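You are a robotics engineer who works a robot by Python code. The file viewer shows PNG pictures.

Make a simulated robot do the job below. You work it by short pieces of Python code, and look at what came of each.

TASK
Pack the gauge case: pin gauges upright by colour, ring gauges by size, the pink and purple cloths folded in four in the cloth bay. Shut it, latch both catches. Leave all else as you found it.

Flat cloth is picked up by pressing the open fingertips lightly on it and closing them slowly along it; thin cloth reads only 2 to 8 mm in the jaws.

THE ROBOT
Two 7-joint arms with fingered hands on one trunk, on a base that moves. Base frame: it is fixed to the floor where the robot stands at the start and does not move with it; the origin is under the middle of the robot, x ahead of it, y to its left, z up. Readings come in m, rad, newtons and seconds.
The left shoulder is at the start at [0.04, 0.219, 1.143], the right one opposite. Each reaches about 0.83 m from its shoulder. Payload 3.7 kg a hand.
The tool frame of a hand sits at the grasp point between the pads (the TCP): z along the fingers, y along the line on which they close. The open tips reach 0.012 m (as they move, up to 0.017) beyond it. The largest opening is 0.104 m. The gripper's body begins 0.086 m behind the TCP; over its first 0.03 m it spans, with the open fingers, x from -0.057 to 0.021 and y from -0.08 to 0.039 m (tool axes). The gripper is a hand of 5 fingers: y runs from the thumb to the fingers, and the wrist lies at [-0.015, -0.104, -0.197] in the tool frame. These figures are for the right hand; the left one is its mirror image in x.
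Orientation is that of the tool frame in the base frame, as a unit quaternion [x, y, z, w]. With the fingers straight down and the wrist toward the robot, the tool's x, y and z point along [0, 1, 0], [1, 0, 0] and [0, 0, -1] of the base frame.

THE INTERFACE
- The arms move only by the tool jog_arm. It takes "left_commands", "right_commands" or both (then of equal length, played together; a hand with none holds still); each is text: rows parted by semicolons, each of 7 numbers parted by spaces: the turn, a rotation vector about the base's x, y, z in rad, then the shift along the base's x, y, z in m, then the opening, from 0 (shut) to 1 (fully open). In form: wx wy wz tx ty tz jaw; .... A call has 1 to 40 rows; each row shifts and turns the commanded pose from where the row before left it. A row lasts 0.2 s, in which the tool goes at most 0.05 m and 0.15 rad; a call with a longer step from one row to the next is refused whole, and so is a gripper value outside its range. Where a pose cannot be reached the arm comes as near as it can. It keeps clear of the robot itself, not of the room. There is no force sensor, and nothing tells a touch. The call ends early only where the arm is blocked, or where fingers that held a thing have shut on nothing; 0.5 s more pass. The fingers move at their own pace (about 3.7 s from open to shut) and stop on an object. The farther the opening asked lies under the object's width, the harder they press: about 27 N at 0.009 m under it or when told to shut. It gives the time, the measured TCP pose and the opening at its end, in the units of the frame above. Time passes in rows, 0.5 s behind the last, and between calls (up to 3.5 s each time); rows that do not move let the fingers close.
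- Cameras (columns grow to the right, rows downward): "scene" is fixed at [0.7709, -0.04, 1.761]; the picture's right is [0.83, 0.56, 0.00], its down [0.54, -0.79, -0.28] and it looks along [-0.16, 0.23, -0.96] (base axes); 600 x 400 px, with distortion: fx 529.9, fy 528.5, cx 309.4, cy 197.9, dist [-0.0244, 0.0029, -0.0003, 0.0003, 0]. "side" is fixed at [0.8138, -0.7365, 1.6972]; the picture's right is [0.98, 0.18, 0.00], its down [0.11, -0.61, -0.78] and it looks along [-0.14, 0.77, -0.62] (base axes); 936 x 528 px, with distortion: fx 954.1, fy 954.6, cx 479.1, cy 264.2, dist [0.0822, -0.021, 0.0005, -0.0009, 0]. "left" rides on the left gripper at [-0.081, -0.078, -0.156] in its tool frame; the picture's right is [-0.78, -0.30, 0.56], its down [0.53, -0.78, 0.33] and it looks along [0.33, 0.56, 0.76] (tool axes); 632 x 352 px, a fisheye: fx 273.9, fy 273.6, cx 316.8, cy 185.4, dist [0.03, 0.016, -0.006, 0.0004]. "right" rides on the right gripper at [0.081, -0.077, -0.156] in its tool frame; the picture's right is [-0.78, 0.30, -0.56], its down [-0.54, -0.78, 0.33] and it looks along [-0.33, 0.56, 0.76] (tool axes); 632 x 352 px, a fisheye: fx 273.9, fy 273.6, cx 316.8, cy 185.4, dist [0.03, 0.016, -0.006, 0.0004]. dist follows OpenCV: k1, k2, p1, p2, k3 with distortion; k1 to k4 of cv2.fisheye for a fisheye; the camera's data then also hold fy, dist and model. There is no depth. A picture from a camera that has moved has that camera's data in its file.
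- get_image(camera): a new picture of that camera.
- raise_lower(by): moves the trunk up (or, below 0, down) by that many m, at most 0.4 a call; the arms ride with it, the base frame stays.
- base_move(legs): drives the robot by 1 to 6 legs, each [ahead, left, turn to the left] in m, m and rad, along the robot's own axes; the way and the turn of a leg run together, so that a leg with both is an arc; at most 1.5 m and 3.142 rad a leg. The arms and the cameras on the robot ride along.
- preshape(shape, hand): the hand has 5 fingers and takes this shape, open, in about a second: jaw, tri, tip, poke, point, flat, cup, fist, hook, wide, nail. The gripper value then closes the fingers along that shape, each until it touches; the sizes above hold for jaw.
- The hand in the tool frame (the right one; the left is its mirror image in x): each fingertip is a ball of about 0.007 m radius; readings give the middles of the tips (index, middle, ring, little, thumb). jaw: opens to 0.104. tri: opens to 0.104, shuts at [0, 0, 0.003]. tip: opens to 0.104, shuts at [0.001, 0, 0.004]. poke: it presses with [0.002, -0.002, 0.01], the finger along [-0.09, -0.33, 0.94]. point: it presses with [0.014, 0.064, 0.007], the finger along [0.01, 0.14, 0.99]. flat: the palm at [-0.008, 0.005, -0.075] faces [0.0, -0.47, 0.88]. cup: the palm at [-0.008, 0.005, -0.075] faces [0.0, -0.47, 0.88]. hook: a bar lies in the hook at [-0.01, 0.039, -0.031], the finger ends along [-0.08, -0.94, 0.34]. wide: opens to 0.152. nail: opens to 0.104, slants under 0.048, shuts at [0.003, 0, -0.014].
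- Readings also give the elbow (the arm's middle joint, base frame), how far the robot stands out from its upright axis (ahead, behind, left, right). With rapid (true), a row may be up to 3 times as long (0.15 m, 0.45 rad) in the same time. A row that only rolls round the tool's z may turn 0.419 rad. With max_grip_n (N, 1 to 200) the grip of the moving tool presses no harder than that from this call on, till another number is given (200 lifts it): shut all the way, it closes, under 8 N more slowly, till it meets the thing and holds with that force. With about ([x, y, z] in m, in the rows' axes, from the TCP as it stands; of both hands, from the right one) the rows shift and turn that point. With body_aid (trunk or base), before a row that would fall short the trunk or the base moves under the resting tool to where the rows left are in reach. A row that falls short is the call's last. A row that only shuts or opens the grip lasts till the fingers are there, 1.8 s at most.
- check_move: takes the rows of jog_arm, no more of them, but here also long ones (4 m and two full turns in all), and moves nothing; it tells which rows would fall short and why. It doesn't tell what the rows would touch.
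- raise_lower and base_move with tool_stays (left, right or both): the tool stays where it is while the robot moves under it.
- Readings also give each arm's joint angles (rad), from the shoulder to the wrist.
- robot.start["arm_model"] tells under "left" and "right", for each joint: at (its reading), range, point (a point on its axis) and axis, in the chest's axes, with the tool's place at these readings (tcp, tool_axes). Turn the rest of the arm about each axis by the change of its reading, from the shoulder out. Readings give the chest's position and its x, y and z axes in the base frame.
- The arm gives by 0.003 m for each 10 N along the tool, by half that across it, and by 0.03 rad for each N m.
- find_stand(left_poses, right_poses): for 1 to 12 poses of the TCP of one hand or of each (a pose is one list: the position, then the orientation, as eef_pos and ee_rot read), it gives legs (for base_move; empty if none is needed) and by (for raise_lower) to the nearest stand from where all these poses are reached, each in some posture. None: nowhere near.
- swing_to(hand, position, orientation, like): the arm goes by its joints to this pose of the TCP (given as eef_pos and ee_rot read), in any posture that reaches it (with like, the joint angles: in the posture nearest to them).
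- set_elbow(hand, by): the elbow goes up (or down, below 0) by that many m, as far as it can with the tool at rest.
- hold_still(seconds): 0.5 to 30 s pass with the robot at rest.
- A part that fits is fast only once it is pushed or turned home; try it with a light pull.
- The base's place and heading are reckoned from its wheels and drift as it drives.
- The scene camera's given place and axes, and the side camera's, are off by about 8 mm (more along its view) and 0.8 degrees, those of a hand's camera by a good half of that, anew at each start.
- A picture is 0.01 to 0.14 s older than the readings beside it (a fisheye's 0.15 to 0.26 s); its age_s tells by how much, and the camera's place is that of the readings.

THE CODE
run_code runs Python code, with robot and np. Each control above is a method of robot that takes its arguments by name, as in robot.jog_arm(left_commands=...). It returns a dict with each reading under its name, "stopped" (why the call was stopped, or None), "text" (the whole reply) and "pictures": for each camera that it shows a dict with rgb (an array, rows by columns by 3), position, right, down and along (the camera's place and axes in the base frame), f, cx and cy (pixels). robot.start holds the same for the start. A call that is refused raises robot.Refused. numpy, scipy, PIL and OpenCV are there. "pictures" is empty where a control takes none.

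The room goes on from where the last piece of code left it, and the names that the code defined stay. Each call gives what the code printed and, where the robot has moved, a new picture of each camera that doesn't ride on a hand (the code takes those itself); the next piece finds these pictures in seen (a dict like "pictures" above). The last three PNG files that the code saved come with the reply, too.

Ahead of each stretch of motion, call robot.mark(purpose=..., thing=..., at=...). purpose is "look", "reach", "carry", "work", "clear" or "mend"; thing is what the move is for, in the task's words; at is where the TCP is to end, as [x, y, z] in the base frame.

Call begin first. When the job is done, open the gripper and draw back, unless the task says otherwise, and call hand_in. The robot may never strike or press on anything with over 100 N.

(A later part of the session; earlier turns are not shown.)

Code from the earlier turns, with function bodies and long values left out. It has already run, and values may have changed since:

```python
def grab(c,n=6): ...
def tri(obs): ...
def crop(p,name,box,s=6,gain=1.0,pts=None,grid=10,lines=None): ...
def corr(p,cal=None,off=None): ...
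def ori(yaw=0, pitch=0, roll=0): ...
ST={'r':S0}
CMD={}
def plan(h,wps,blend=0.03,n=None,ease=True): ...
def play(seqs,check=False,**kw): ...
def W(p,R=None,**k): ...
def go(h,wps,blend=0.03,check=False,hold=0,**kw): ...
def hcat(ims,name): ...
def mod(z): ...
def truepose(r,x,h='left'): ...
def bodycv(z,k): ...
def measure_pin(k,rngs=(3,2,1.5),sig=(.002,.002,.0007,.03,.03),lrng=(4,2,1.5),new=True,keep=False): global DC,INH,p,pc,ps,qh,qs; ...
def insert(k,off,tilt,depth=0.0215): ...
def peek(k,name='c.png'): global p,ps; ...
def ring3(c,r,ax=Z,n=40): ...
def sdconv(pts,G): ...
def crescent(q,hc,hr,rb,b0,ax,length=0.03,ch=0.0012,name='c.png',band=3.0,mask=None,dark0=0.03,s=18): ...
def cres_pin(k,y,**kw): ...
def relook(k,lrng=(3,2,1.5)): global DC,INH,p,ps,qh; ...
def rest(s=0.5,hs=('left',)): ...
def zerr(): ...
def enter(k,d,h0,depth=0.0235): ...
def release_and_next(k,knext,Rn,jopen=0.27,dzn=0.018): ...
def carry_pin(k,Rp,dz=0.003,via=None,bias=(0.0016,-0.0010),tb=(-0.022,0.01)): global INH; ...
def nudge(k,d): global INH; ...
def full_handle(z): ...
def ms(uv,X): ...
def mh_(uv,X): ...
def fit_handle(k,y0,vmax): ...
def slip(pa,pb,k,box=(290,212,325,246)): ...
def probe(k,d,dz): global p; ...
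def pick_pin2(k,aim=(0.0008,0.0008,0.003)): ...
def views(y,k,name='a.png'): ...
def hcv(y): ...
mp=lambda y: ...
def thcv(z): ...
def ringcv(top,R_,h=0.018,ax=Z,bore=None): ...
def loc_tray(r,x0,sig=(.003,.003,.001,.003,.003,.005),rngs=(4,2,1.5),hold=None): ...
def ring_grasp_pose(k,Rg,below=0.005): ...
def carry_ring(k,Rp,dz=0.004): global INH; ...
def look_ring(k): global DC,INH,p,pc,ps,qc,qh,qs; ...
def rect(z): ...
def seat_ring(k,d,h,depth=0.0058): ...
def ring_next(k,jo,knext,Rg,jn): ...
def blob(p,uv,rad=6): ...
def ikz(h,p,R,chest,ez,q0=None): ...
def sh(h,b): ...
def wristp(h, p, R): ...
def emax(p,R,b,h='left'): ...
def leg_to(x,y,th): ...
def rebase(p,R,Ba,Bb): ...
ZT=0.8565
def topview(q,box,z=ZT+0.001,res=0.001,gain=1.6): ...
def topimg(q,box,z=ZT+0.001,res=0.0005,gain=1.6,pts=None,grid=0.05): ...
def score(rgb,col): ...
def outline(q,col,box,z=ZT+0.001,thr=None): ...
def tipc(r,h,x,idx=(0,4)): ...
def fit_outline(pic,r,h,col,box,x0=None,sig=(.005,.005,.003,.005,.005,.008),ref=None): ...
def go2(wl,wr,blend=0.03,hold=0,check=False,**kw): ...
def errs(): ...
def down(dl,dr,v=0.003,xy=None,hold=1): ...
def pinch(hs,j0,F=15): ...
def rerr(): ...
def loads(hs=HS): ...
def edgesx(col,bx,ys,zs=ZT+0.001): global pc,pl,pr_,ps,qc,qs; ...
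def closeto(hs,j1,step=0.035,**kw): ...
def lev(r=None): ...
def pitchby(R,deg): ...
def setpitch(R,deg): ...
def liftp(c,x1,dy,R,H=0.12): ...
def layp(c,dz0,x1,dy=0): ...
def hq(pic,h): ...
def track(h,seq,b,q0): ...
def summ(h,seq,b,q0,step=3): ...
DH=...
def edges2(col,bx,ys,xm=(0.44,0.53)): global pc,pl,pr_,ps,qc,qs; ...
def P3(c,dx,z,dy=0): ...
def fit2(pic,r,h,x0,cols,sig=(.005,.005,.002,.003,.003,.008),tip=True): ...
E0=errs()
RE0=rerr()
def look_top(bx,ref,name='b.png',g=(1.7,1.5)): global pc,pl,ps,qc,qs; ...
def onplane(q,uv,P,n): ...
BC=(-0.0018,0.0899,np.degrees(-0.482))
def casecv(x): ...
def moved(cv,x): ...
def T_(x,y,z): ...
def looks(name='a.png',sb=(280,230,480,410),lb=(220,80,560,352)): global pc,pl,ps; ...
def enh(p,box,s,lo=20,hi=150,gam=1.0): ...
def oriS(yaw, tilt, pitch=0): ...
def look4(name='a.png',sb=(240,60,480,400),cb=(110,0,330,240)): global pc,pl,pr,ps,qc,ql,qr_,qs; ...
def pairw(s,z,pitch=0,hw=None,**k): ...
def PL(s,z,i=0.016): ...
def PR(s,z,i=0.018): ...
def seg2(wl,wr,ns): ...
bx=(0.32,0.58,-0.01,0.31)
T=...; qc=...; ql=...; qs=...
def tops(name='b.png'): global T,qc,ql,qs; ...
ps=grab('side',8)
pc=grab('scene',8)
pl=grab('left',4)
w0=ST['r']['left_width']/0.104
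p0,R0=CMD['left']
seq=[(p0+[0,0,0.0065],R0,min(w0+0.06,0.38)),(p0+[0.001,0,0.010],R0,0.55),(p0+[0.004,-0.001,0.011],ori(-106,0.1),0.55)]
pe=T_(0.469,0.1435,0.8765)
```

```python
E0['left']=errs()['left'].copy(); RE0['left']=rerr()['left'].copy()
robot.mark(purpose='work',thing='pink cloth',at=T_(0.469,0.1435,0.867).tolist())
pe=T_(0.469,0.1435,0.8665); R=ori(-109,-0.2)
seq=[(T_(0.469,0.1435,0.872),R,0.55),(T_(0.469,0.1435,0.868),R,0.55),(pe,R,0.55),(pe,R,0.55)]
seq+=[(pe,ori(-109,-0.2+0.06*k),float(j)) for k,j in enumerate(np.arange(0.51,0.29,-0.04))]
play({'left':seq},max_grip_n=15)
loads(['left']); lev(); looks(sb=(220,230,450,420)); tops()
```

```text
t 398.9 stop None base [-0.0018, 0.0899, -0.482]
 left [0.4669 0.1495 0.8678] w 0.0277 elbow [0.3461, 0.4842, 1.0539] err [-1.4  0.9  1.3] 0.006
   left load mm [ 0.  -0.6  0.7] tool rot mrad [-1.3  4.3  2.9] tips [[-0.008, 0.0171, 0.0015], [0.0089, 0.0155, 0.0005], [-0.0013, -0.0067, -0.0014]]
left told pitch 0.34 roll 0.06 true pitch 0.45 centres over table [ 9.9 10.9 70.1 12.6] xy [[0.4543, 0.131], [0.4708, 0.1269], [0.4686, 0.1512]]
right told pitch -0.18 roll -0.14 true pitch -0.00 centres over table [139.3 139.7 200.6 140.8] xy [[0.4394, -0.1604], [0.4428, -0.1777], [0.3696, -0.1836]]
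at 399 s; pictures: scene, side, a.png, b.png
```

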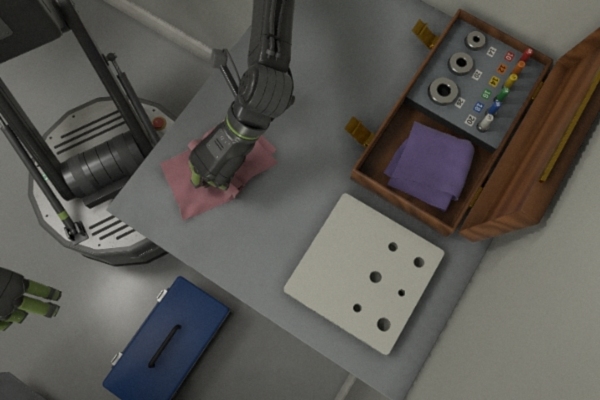

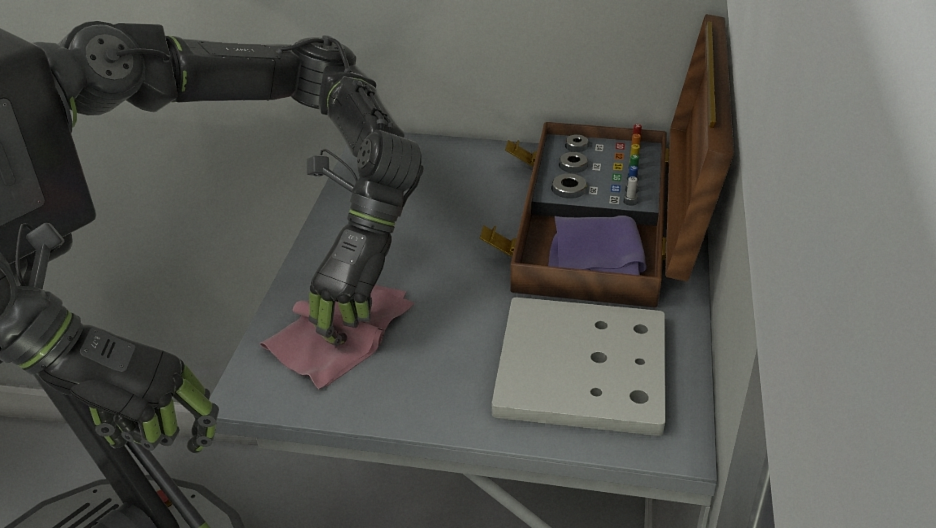

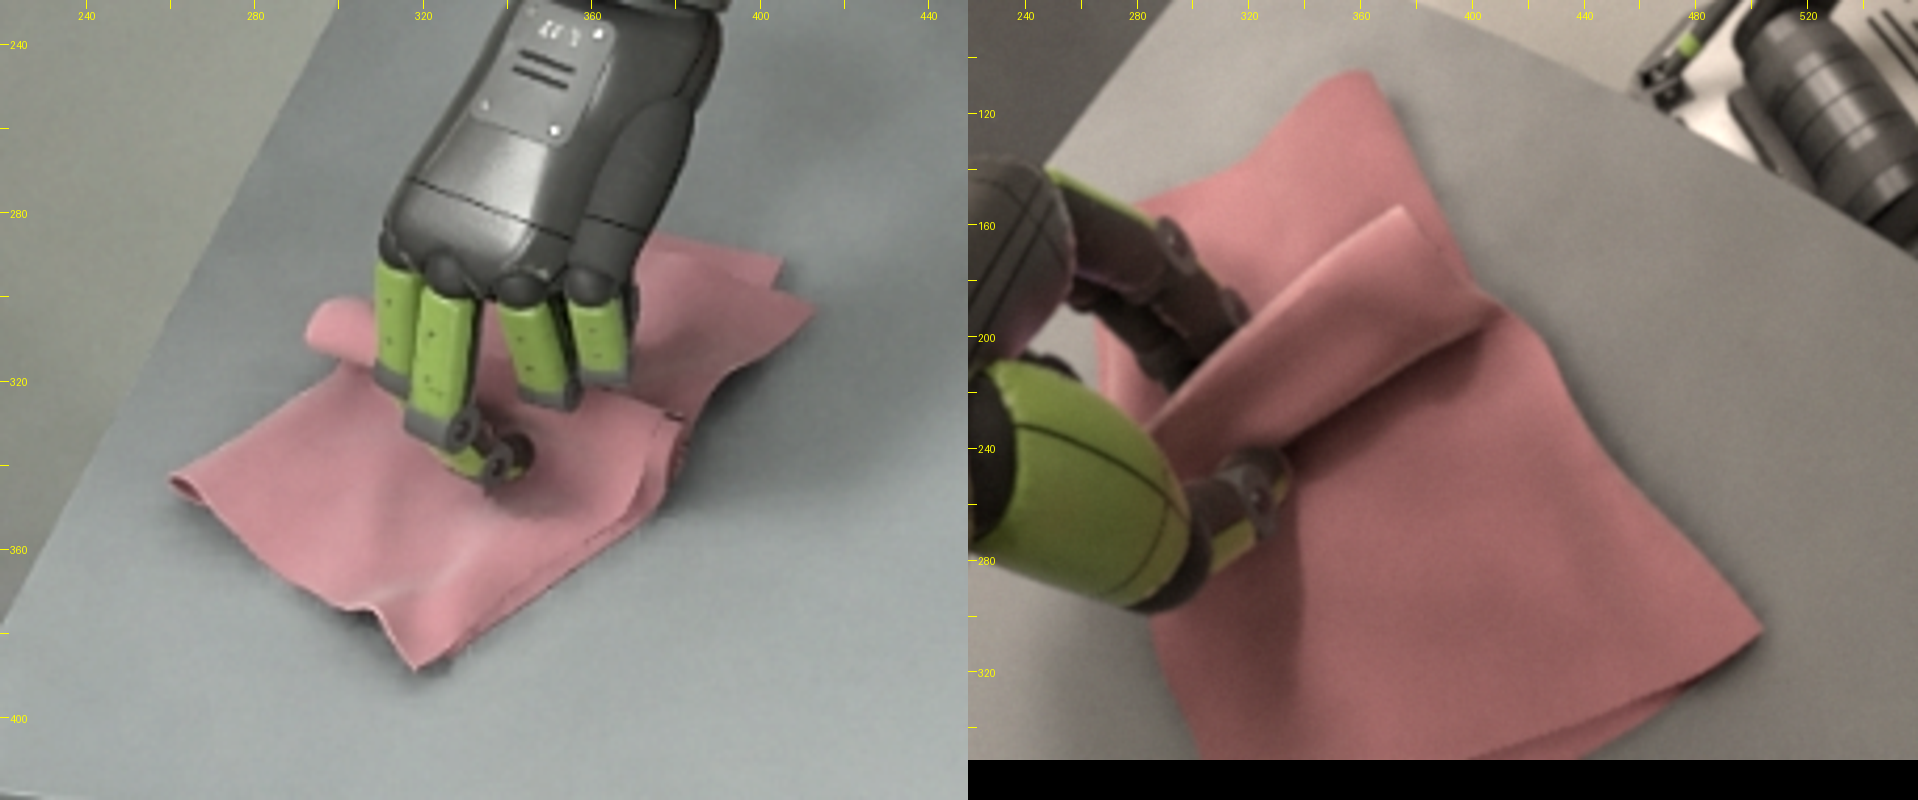

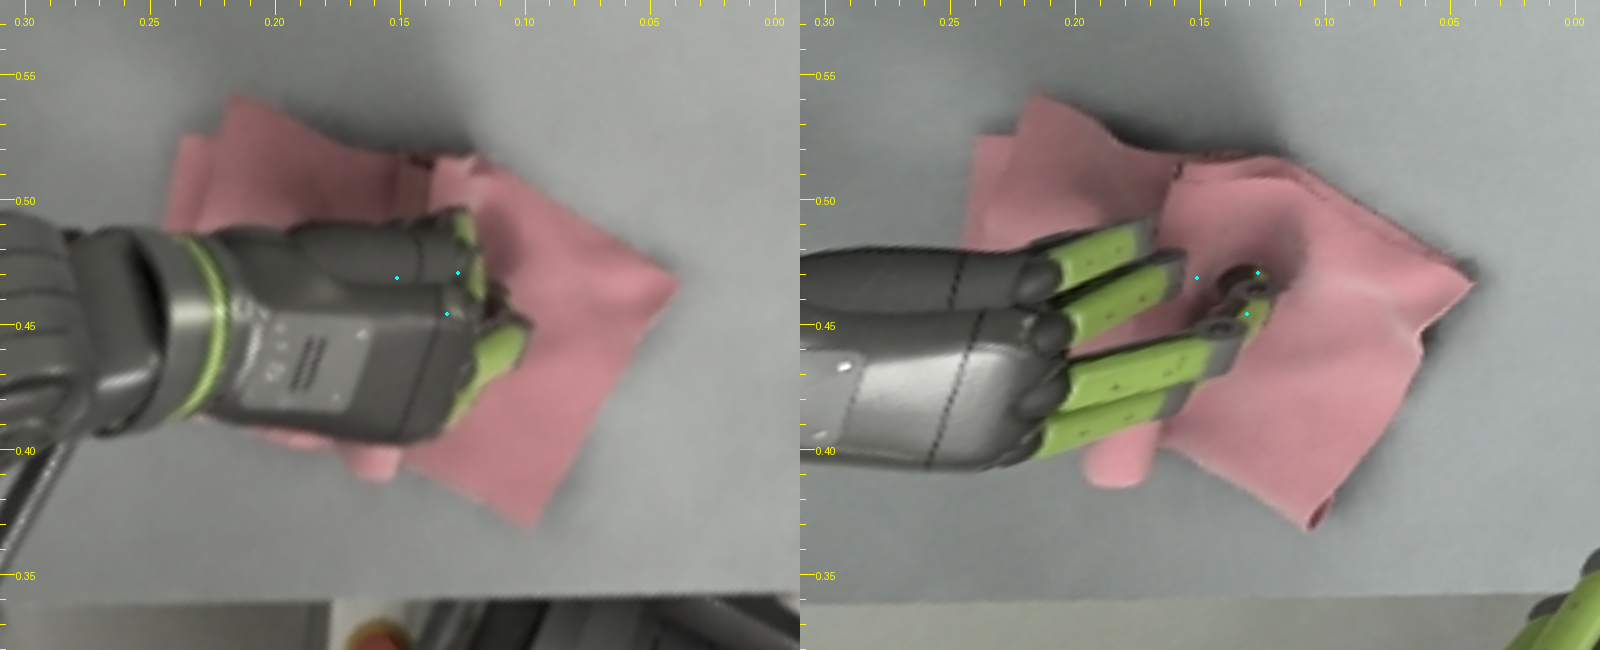

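```python
p0,R0=CMD['left']
play({'left':[(p0+[0,0,0.0005],R0,0.0)]*3},max_grip_n=15)
print(ST['r']['left_fingertips'])
robot.mark(purpose='carry',thing='pink cloth',at=[0.475,0.16,0.975])
go('left',[W(p0+[0,0,0.03],ori(-109,0),v=0.012),W(p0+[0.004,0.006,0.108],ori(-106,0),v=0.018)],blend=0.01); print(ST['r']['left_joint angles'])
looks(sb=(250,190,450,400),lb=(200,100,500,352))
```

```text
t 400.6 stop None base [-0.0018, 0.0899, -0.482]
 left [0.4668 0.1495 0.8689] w 0.0106 elbow [0.3462, 0.485, 1.0542] err [-1.5  0.9  1.9] 0.009
[[-0.0072, 0.0113, 0.0027], [0.0093, 0.011, 0.0029], [0.0252, -0.0052, -0.0651], [0.0366, -0.0056, -0.0697], [-0.0008, -0.005, -0.0007]]
t 402.7 stop None base [-0.0018, 0.0899, -0.482]
 left [0.4713 0.1563 0.9751] w 0.0059 elbow [0.3561, 0.4839, 1.082] err [-1.   1.7  0.6] 0.008
[0.808, 1.246, -0.567, 1.948, 1.909, -1.424, -0.763]
at 404 s; pictures: scene, side, a.png
```

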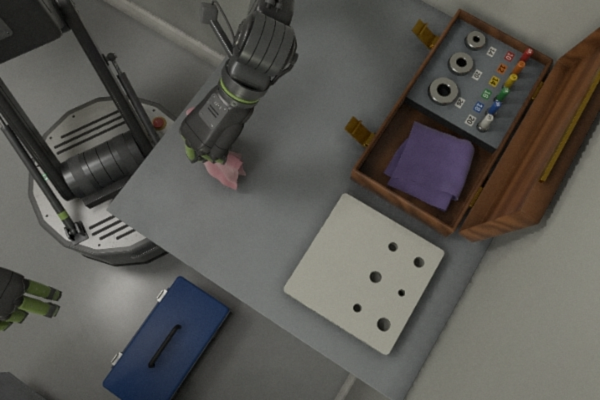

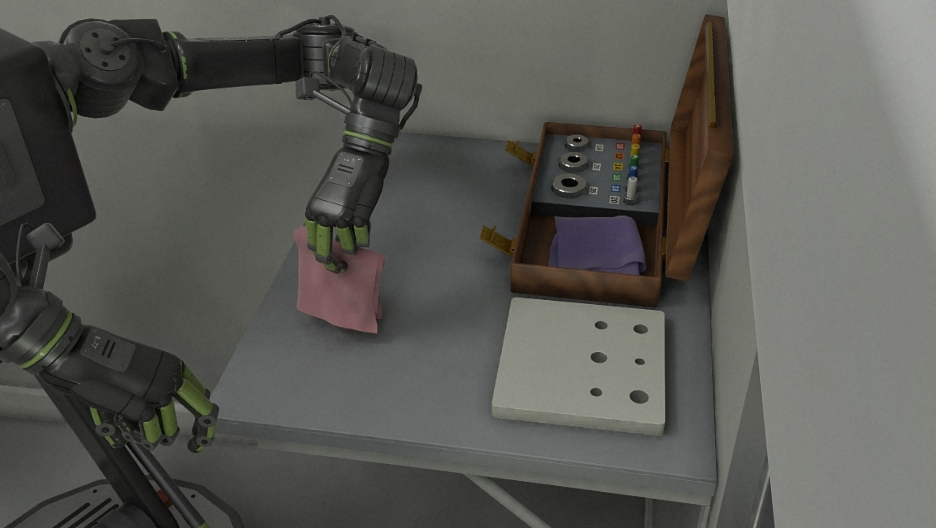

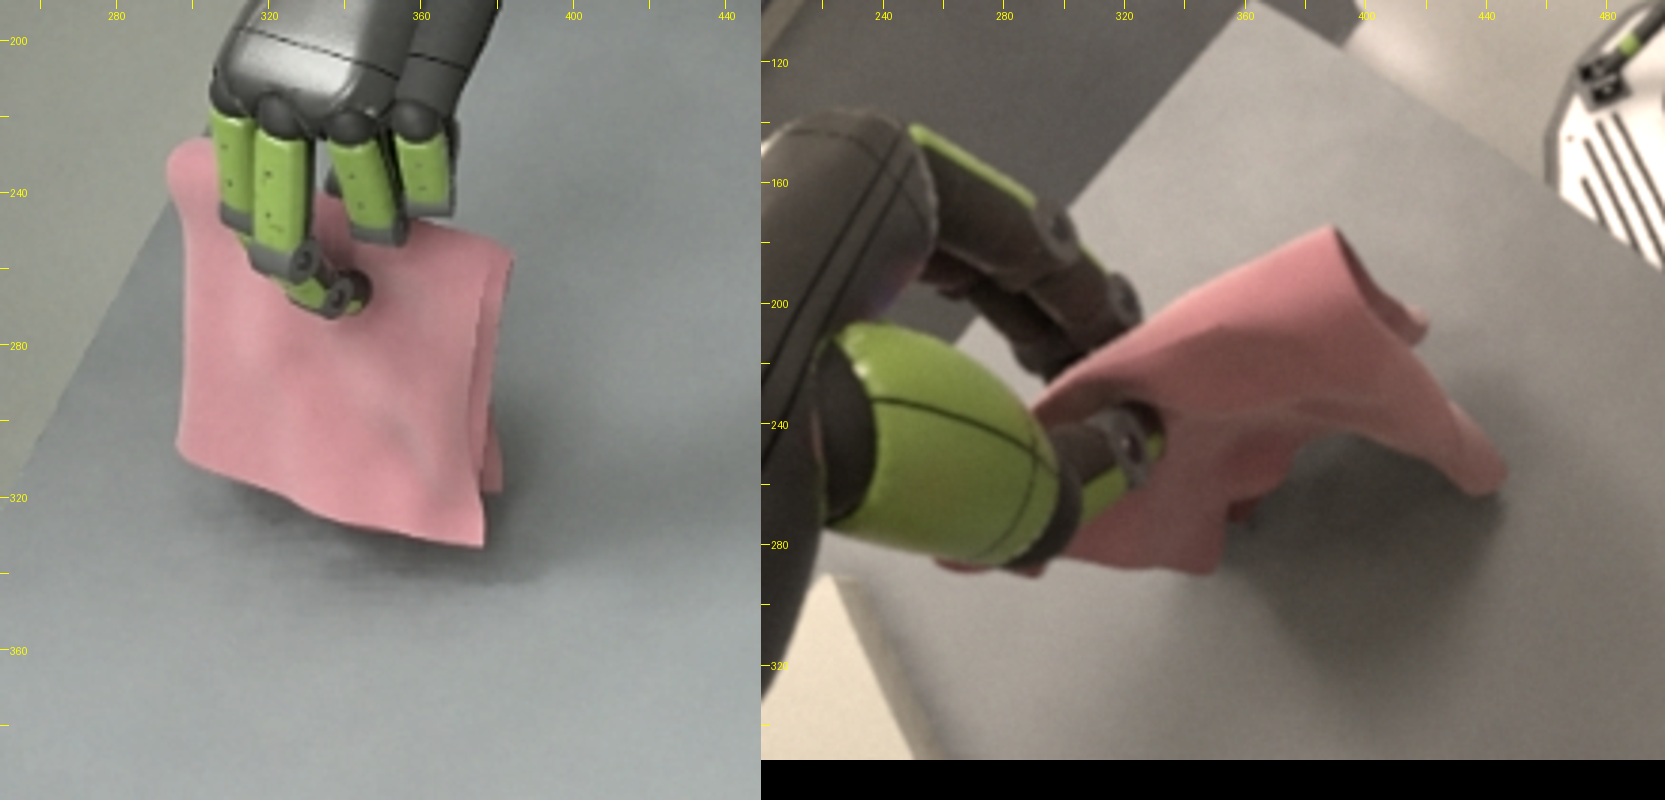

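```python
robot.mark(purpose='carry',thing='pink cloth',at=T_(0.78,0.358,0.893).tolist())
wp=[W(T_(0.52,0.21,1.02),ori(-82,0),v=0.03,w=0.11),W(T_(0.615,0.305,1.03),ori(-40,2),v=0.03,w=0.11),W(T_(0.695,0.357,1.025),ori(-9,3),v=0.025,w=0.11),W(T_(0.706,0.360,0.992),ori(-4,3),v=0.015)]
s=plan('left',wp); print(len(s)); summ('left',s,BC,np.array(ST['r']['left_joint angles']),step=4)
t=play({'left':s},check=True)
if t.startswith('every'):
    play({'left':s})
    looks(sb=(480,90,720,310),lb=(200,100,500,352))
    crop(pc,'b.png',(330,60,510,240),s=5,gain=1.6,grid=10)
```

```text
19
   left [0.478 0.162 0.98 ] [ 0.83  1.24 -0.57  1.91  1.9  -1.44 -0.73] e 0.0000 elb [0.354 0.485 1.08 ] 0.385 0.501
   left [0.528 0.224 1.02 ] [ 0.82  1.45 -0.51  1.85  1.89 -1.33 -0.52] e 0.0000 elb [0.32  0.522 1.123] 0.401 0.529
   left [0.583 0.279 1.027] [ 0.79  1.57 -0.53  1.76  1.79 -1.17 -0.27] e 0.0000 elb [0.297 0.538 1.148] 0.42 0.54
   left [0.643 0.329 1.028] [ 0.81  1.53 -0.53  1.64  1.51 -1.17  0.08] e 0.0000 elb [0.305 0.533 1.139] 0.445 0.537
   left [0.698 0.363 1.013] [ 0.88  1.38 -0.55  1.5   1.16 -1.25  0.38] e 0.0000 elb [0.334 0.51  1.112] 0.475 0.52
   left [0.705 0.365 0.992] [ 0.85  1.37 -0.57  1.48  1.11 -1.21  0.45] e 0.0000 elb [0.335 0.508 1.107] 0.477 0.517
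check: every row is in reach
left fingertips at the last pose, as now bent (base frame): [[0.715, 0.358, 0.989], [0.714, 0.374, 0.99], [0.697, 0.392, 1.057], [0.697, 0.404, 1.062], [0.699, 0.365, 0.991]]
t 408.6 stop None base [-0.0018, 0.0899, -0.482]
 left [0.7046 0.3664 0.9922] w 0.0058 elbow [0.331, 0.5129, 1.1149] err [-0.7  1.3  0.2] 0.007
at 410 s; pictures: scene, side, a.png, b.png
```

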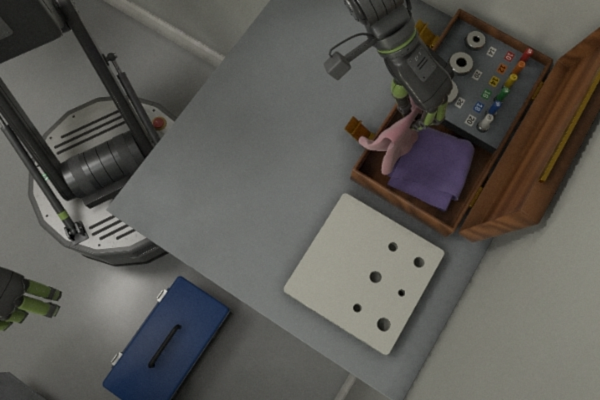

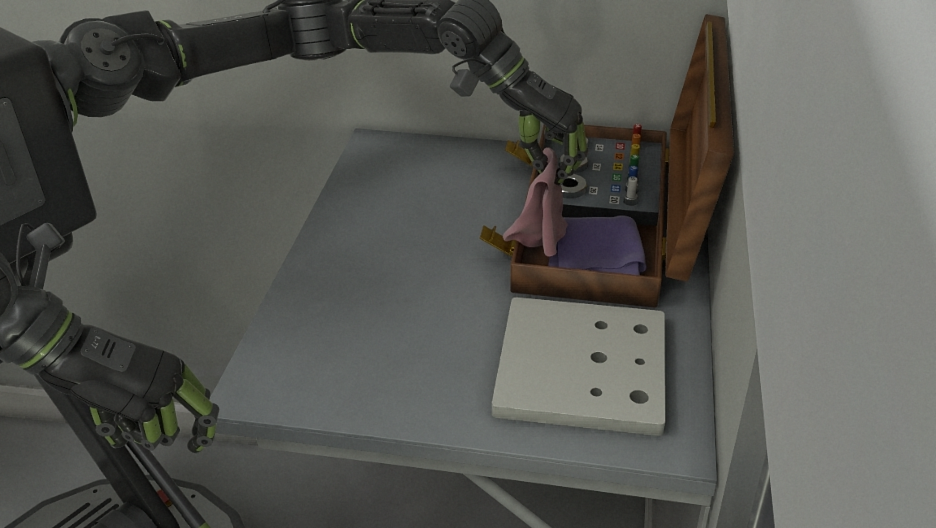

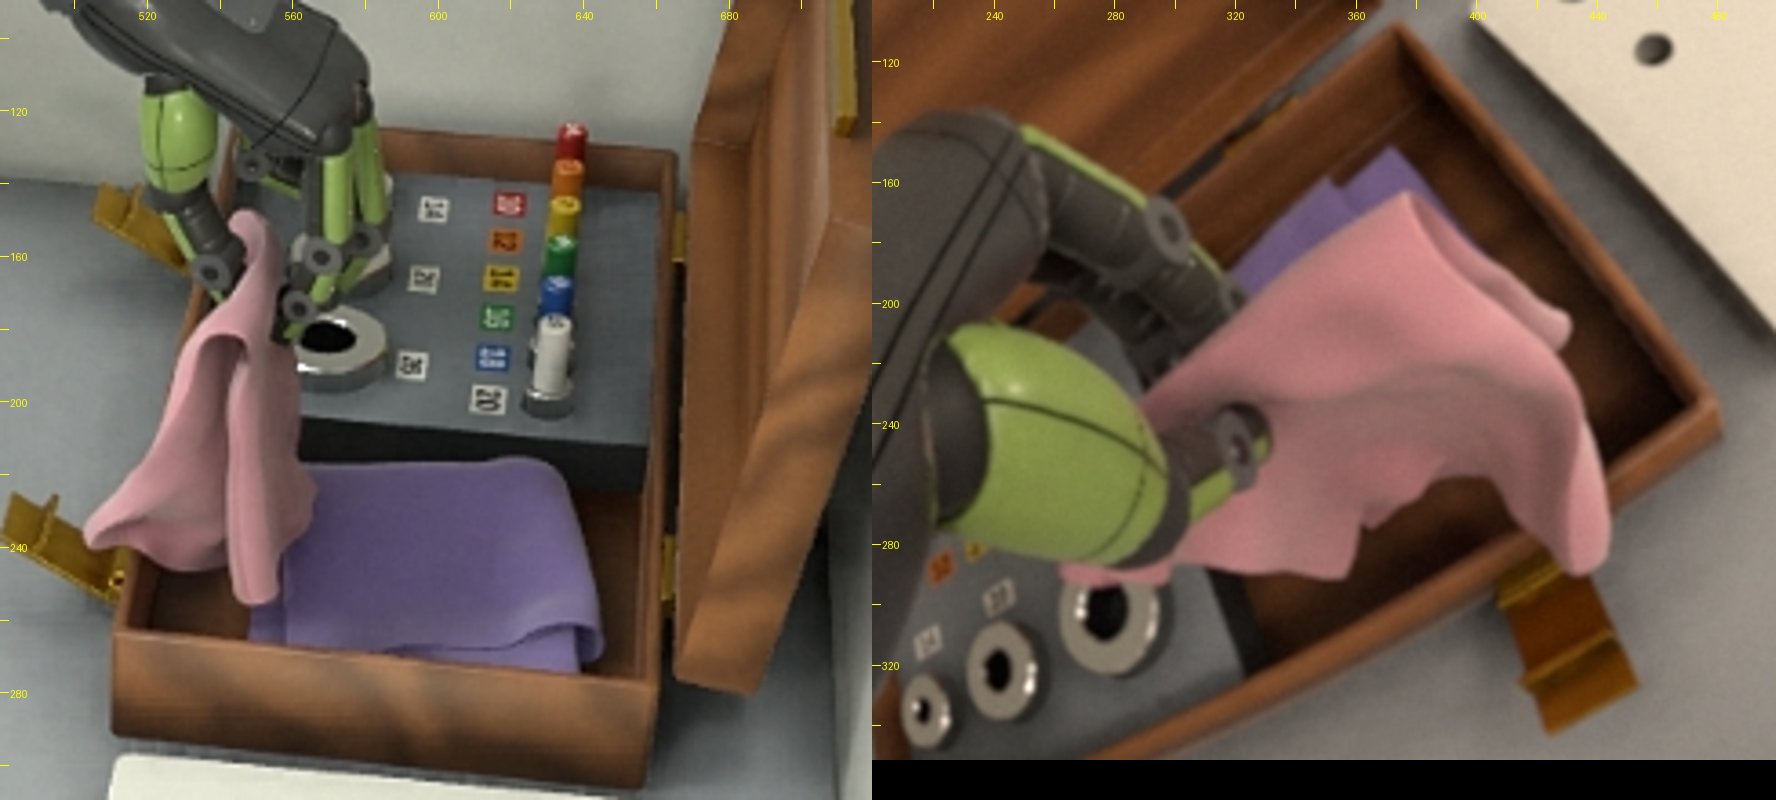

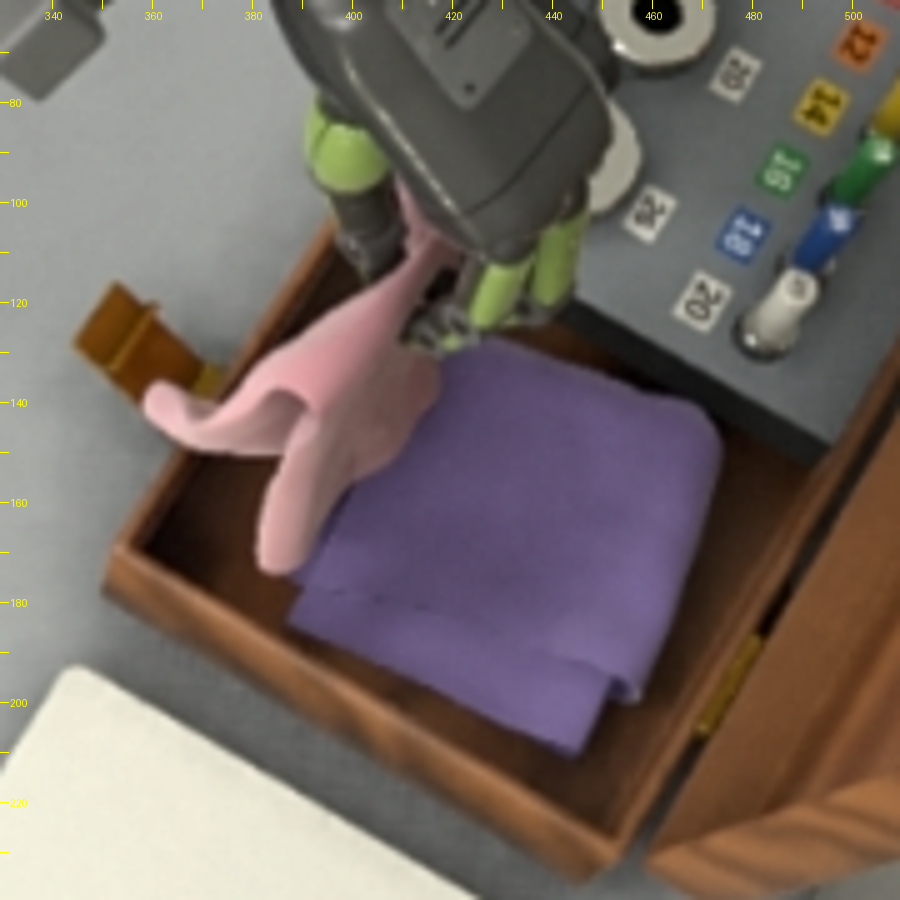

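```python
wp=[W(T_(0.722,0.360,0.968),ori(-3,4),v=0.014),W(T_(0.742,0.360,0.940),ori(-2,7),v=0.014),W(T_(0.772,0.361,0.913),ori(-2,11),v=0.014),W(T_(0.790,0.361,0.898),ori(-2,15),v=0.012)]
go('left',wp,blend=0.015)
looks(sb=(480,90,720,310),lb=(200,100,500,352))
crop(pc,'b.png',(330,60,510,240),s=5,gain=1.6,grid=10)
```

```text
t 412.9 stop None base [-0.0018, 0.0899, -0.482]
 left [0.7885 0.3678 0.8984] w 0.0057 elbow [0.3551, 0.477, 1.059] err [-0.8  1.7  0.4] 0.003
at 413 s; pictures: scene, side, a.png, b.png
```

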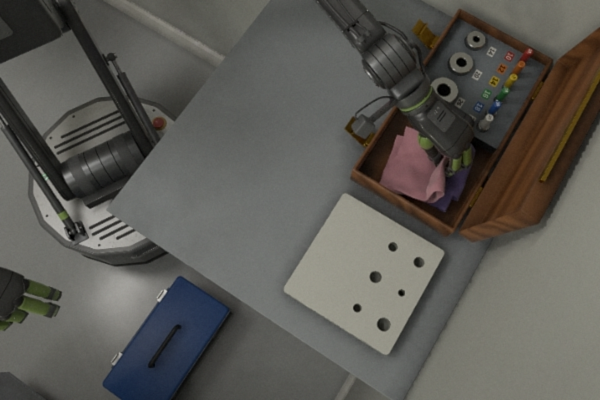

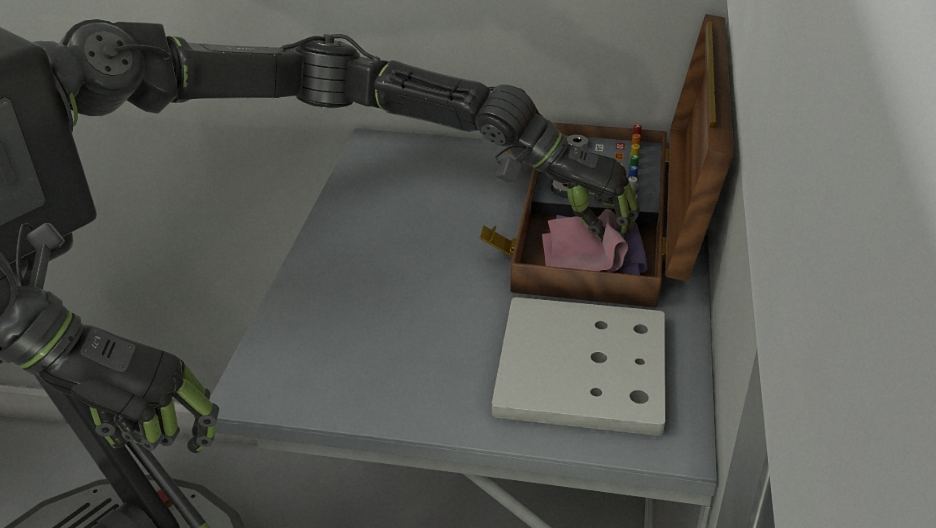

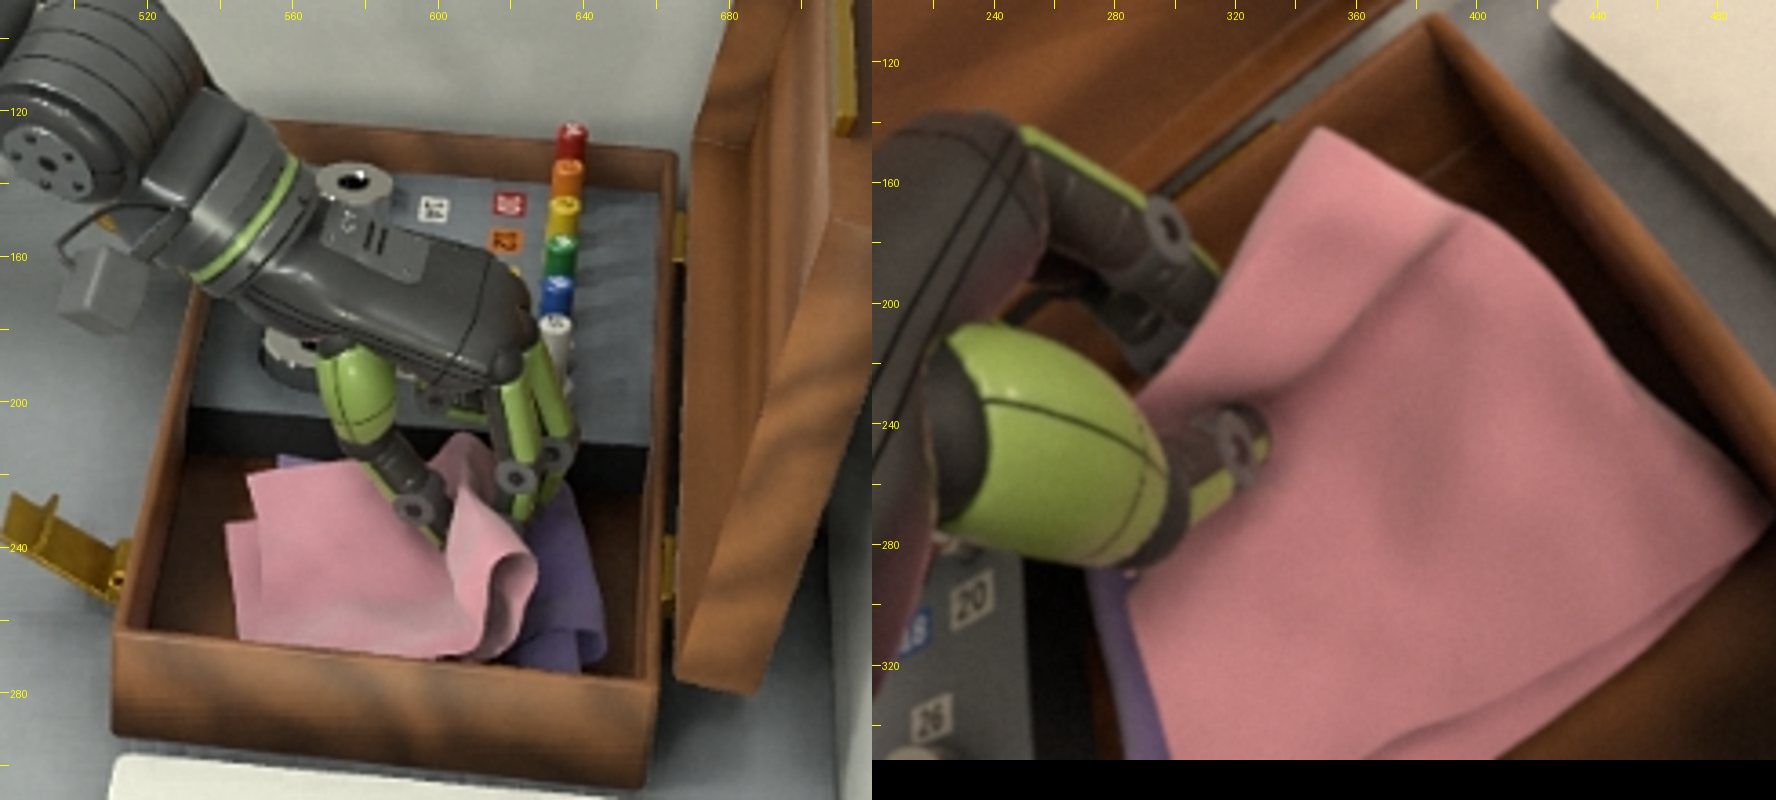

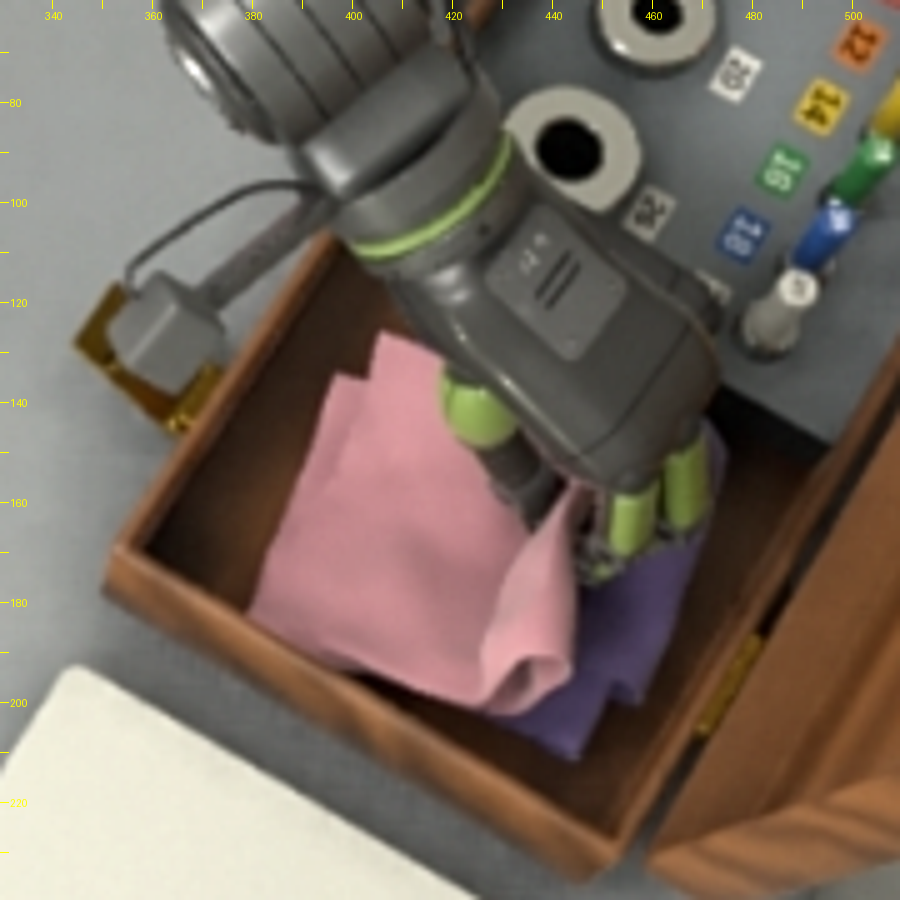

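```python
p0,R0=CMD['left']
p1=p0+np.array([0.0,0.011,-0.003])
seq=[(p0+(p1-p0)*f,ori(-2-2*f,15),0.0) for f in (0.5,1.0)]
play({'left':seq})
robot.mark(purpose='clear',thing='pink cloth',at=(p1+[0.008,0,0.012]).tolist())
seq=[(p1+k/6*np.array([0.008,0,0.012]),ori(-4,15+5*k/6),0.5) for k in range(1,7)]
seq+=[seq[-1]]*2
play({'left':seq})
looks(sb=(480,90,720,310),lb=(200,100,500,352))
crop(pc,'b.png',(330,60,510,240),s=5,gain=1.6,grid=10)
```

```text
t 414.0 stop None base [-0.0018, 0.0899, -0.482]
 left [0.7887 0.3786 0.8959] w 0.0057 elbow [0.3509, 0.482, 1.061] err [-0.6  1.5  0.9] 0.010
t 415.9 stop None base [-0.0018, 0.0899, -0.482]
 left [0.7965 0.3792 0.9078] w 0.0517 elbow [0.3469, 0.4861, 1.0619] err [-0.8  2.1  0.8] 0.004
at 416 s; pictures: scene, side, a.png, b.png
```

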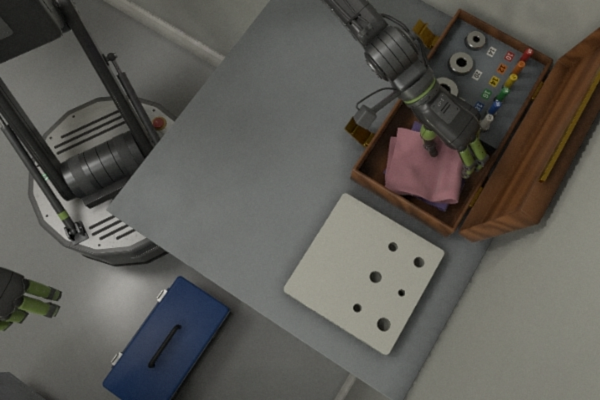

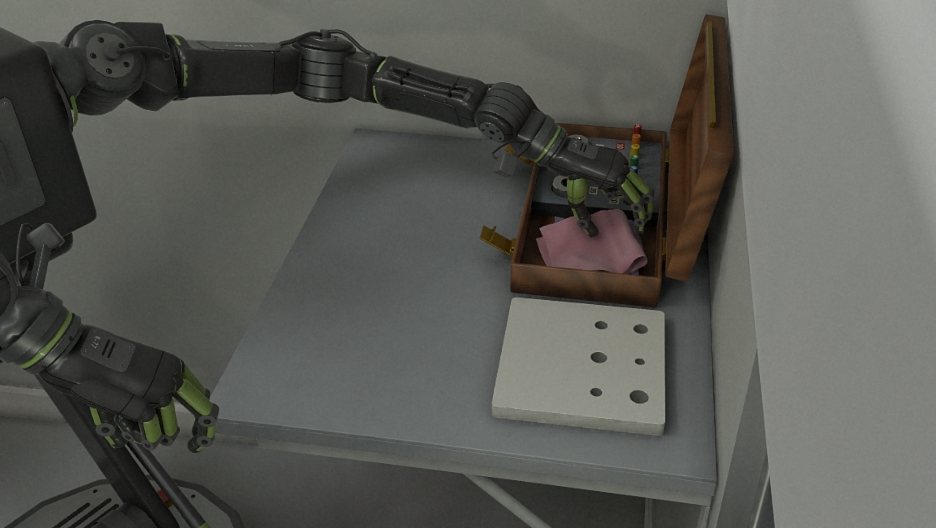

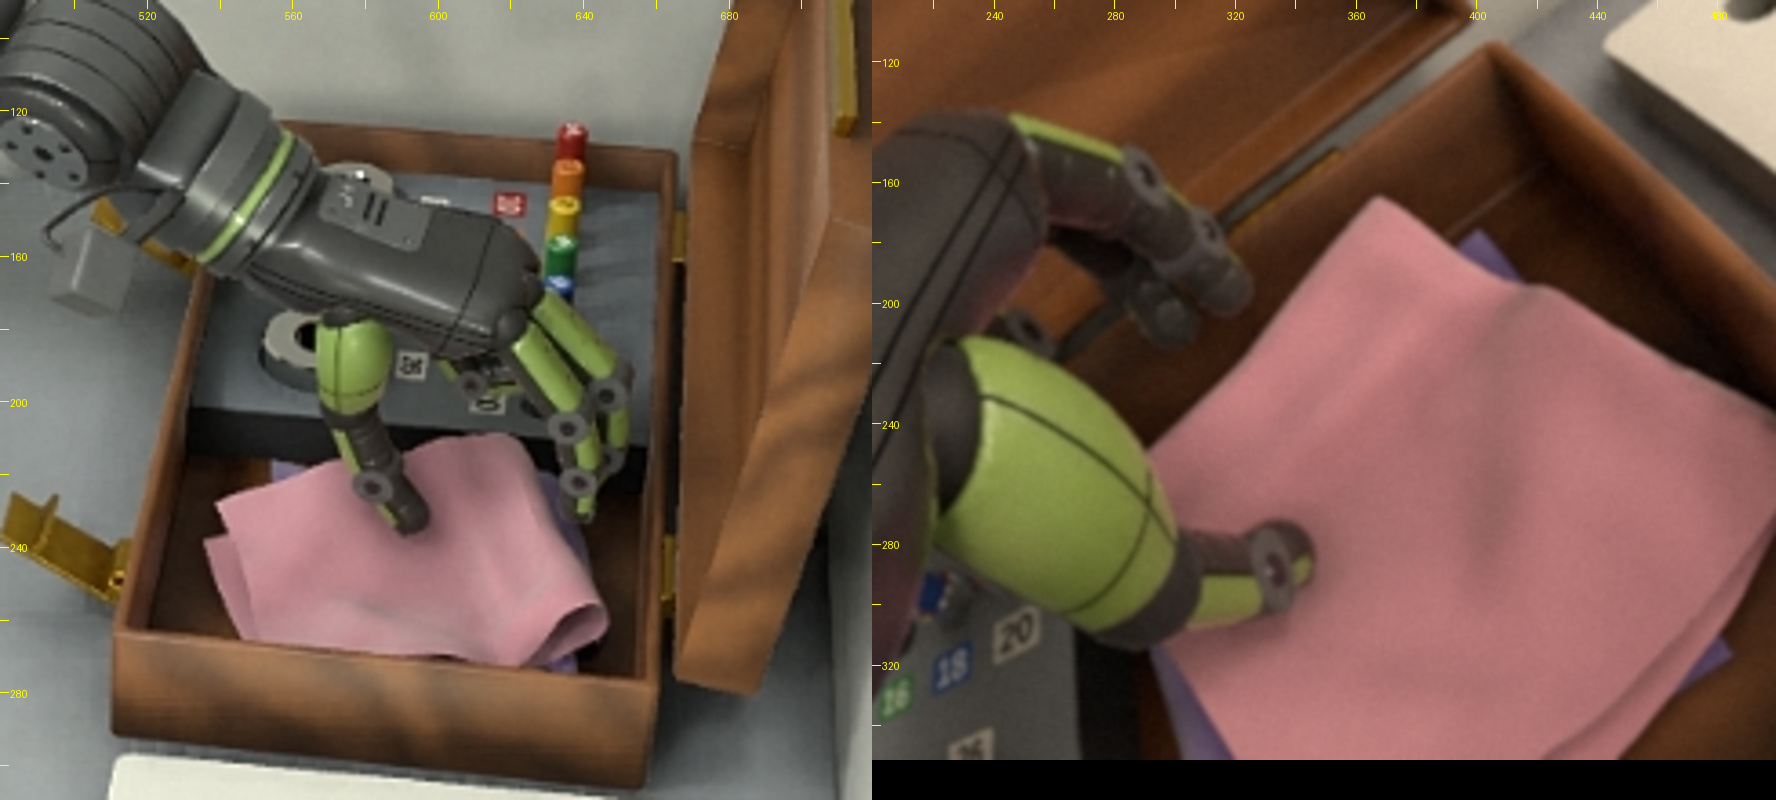

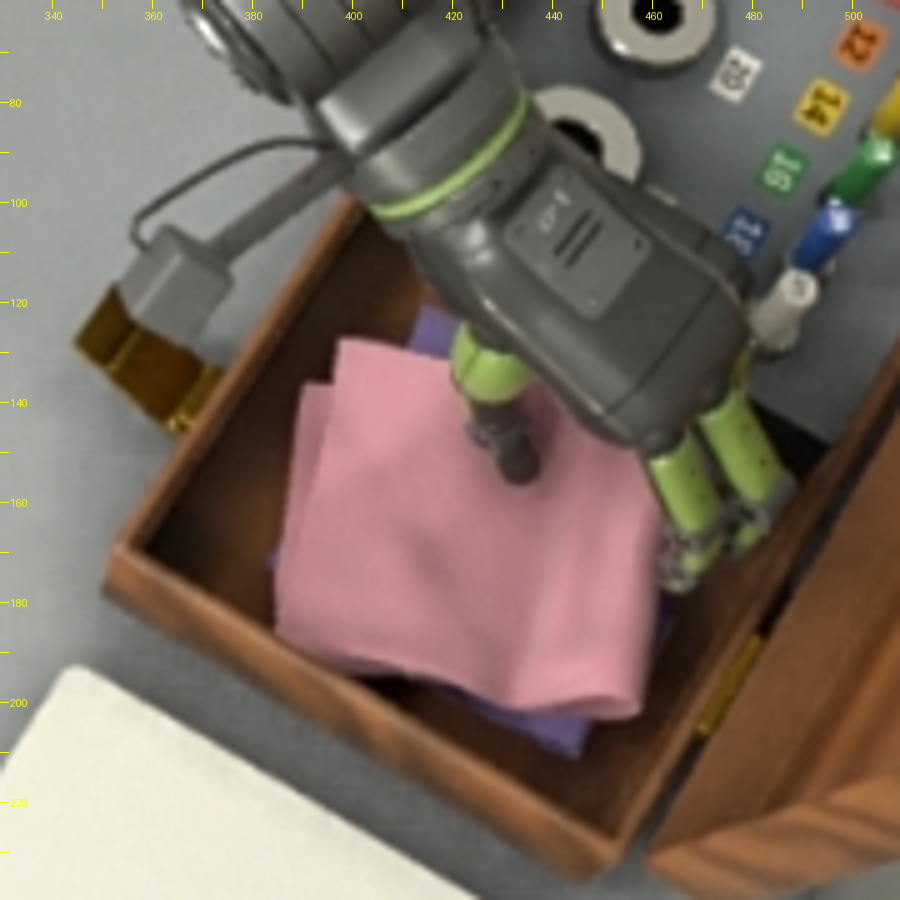

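```python
ps=grab('side',24); pc=grab('scene',24); qs=corr(ps); qc=corr(pc)
hcat([enh(ps,(685,5,745,175),5.5,10,130),enh(pc,(500,50,600,235),5,10,150)],'a.png')
hcat([enh(ps,(470,215,530,270),13,10,130),enh(ps,(495,130,550,180),13,10,130)],'b.png')
hcat([enh(pc,(335,105,385,160),14,10,160),enh(pc,(400,8,450,60),14,10,160)],'c.png')
print(tri([(qs,(645,258)),(qc,(457,201))]),tri([(qs,(622,210)),(qc,(465,145))]))
```

```text
(array([0.8438, 0.3191, 0.8964]), [array([ 0.6, -0. ]), array([-0.4, -0.2])]) (array([0.8053, 0.4102, 0.9087]), [array([ 0.2, -0. ]), array([-0.2, -0.1])])
at 416 s; pictures: a.png, b.png, c.png
```

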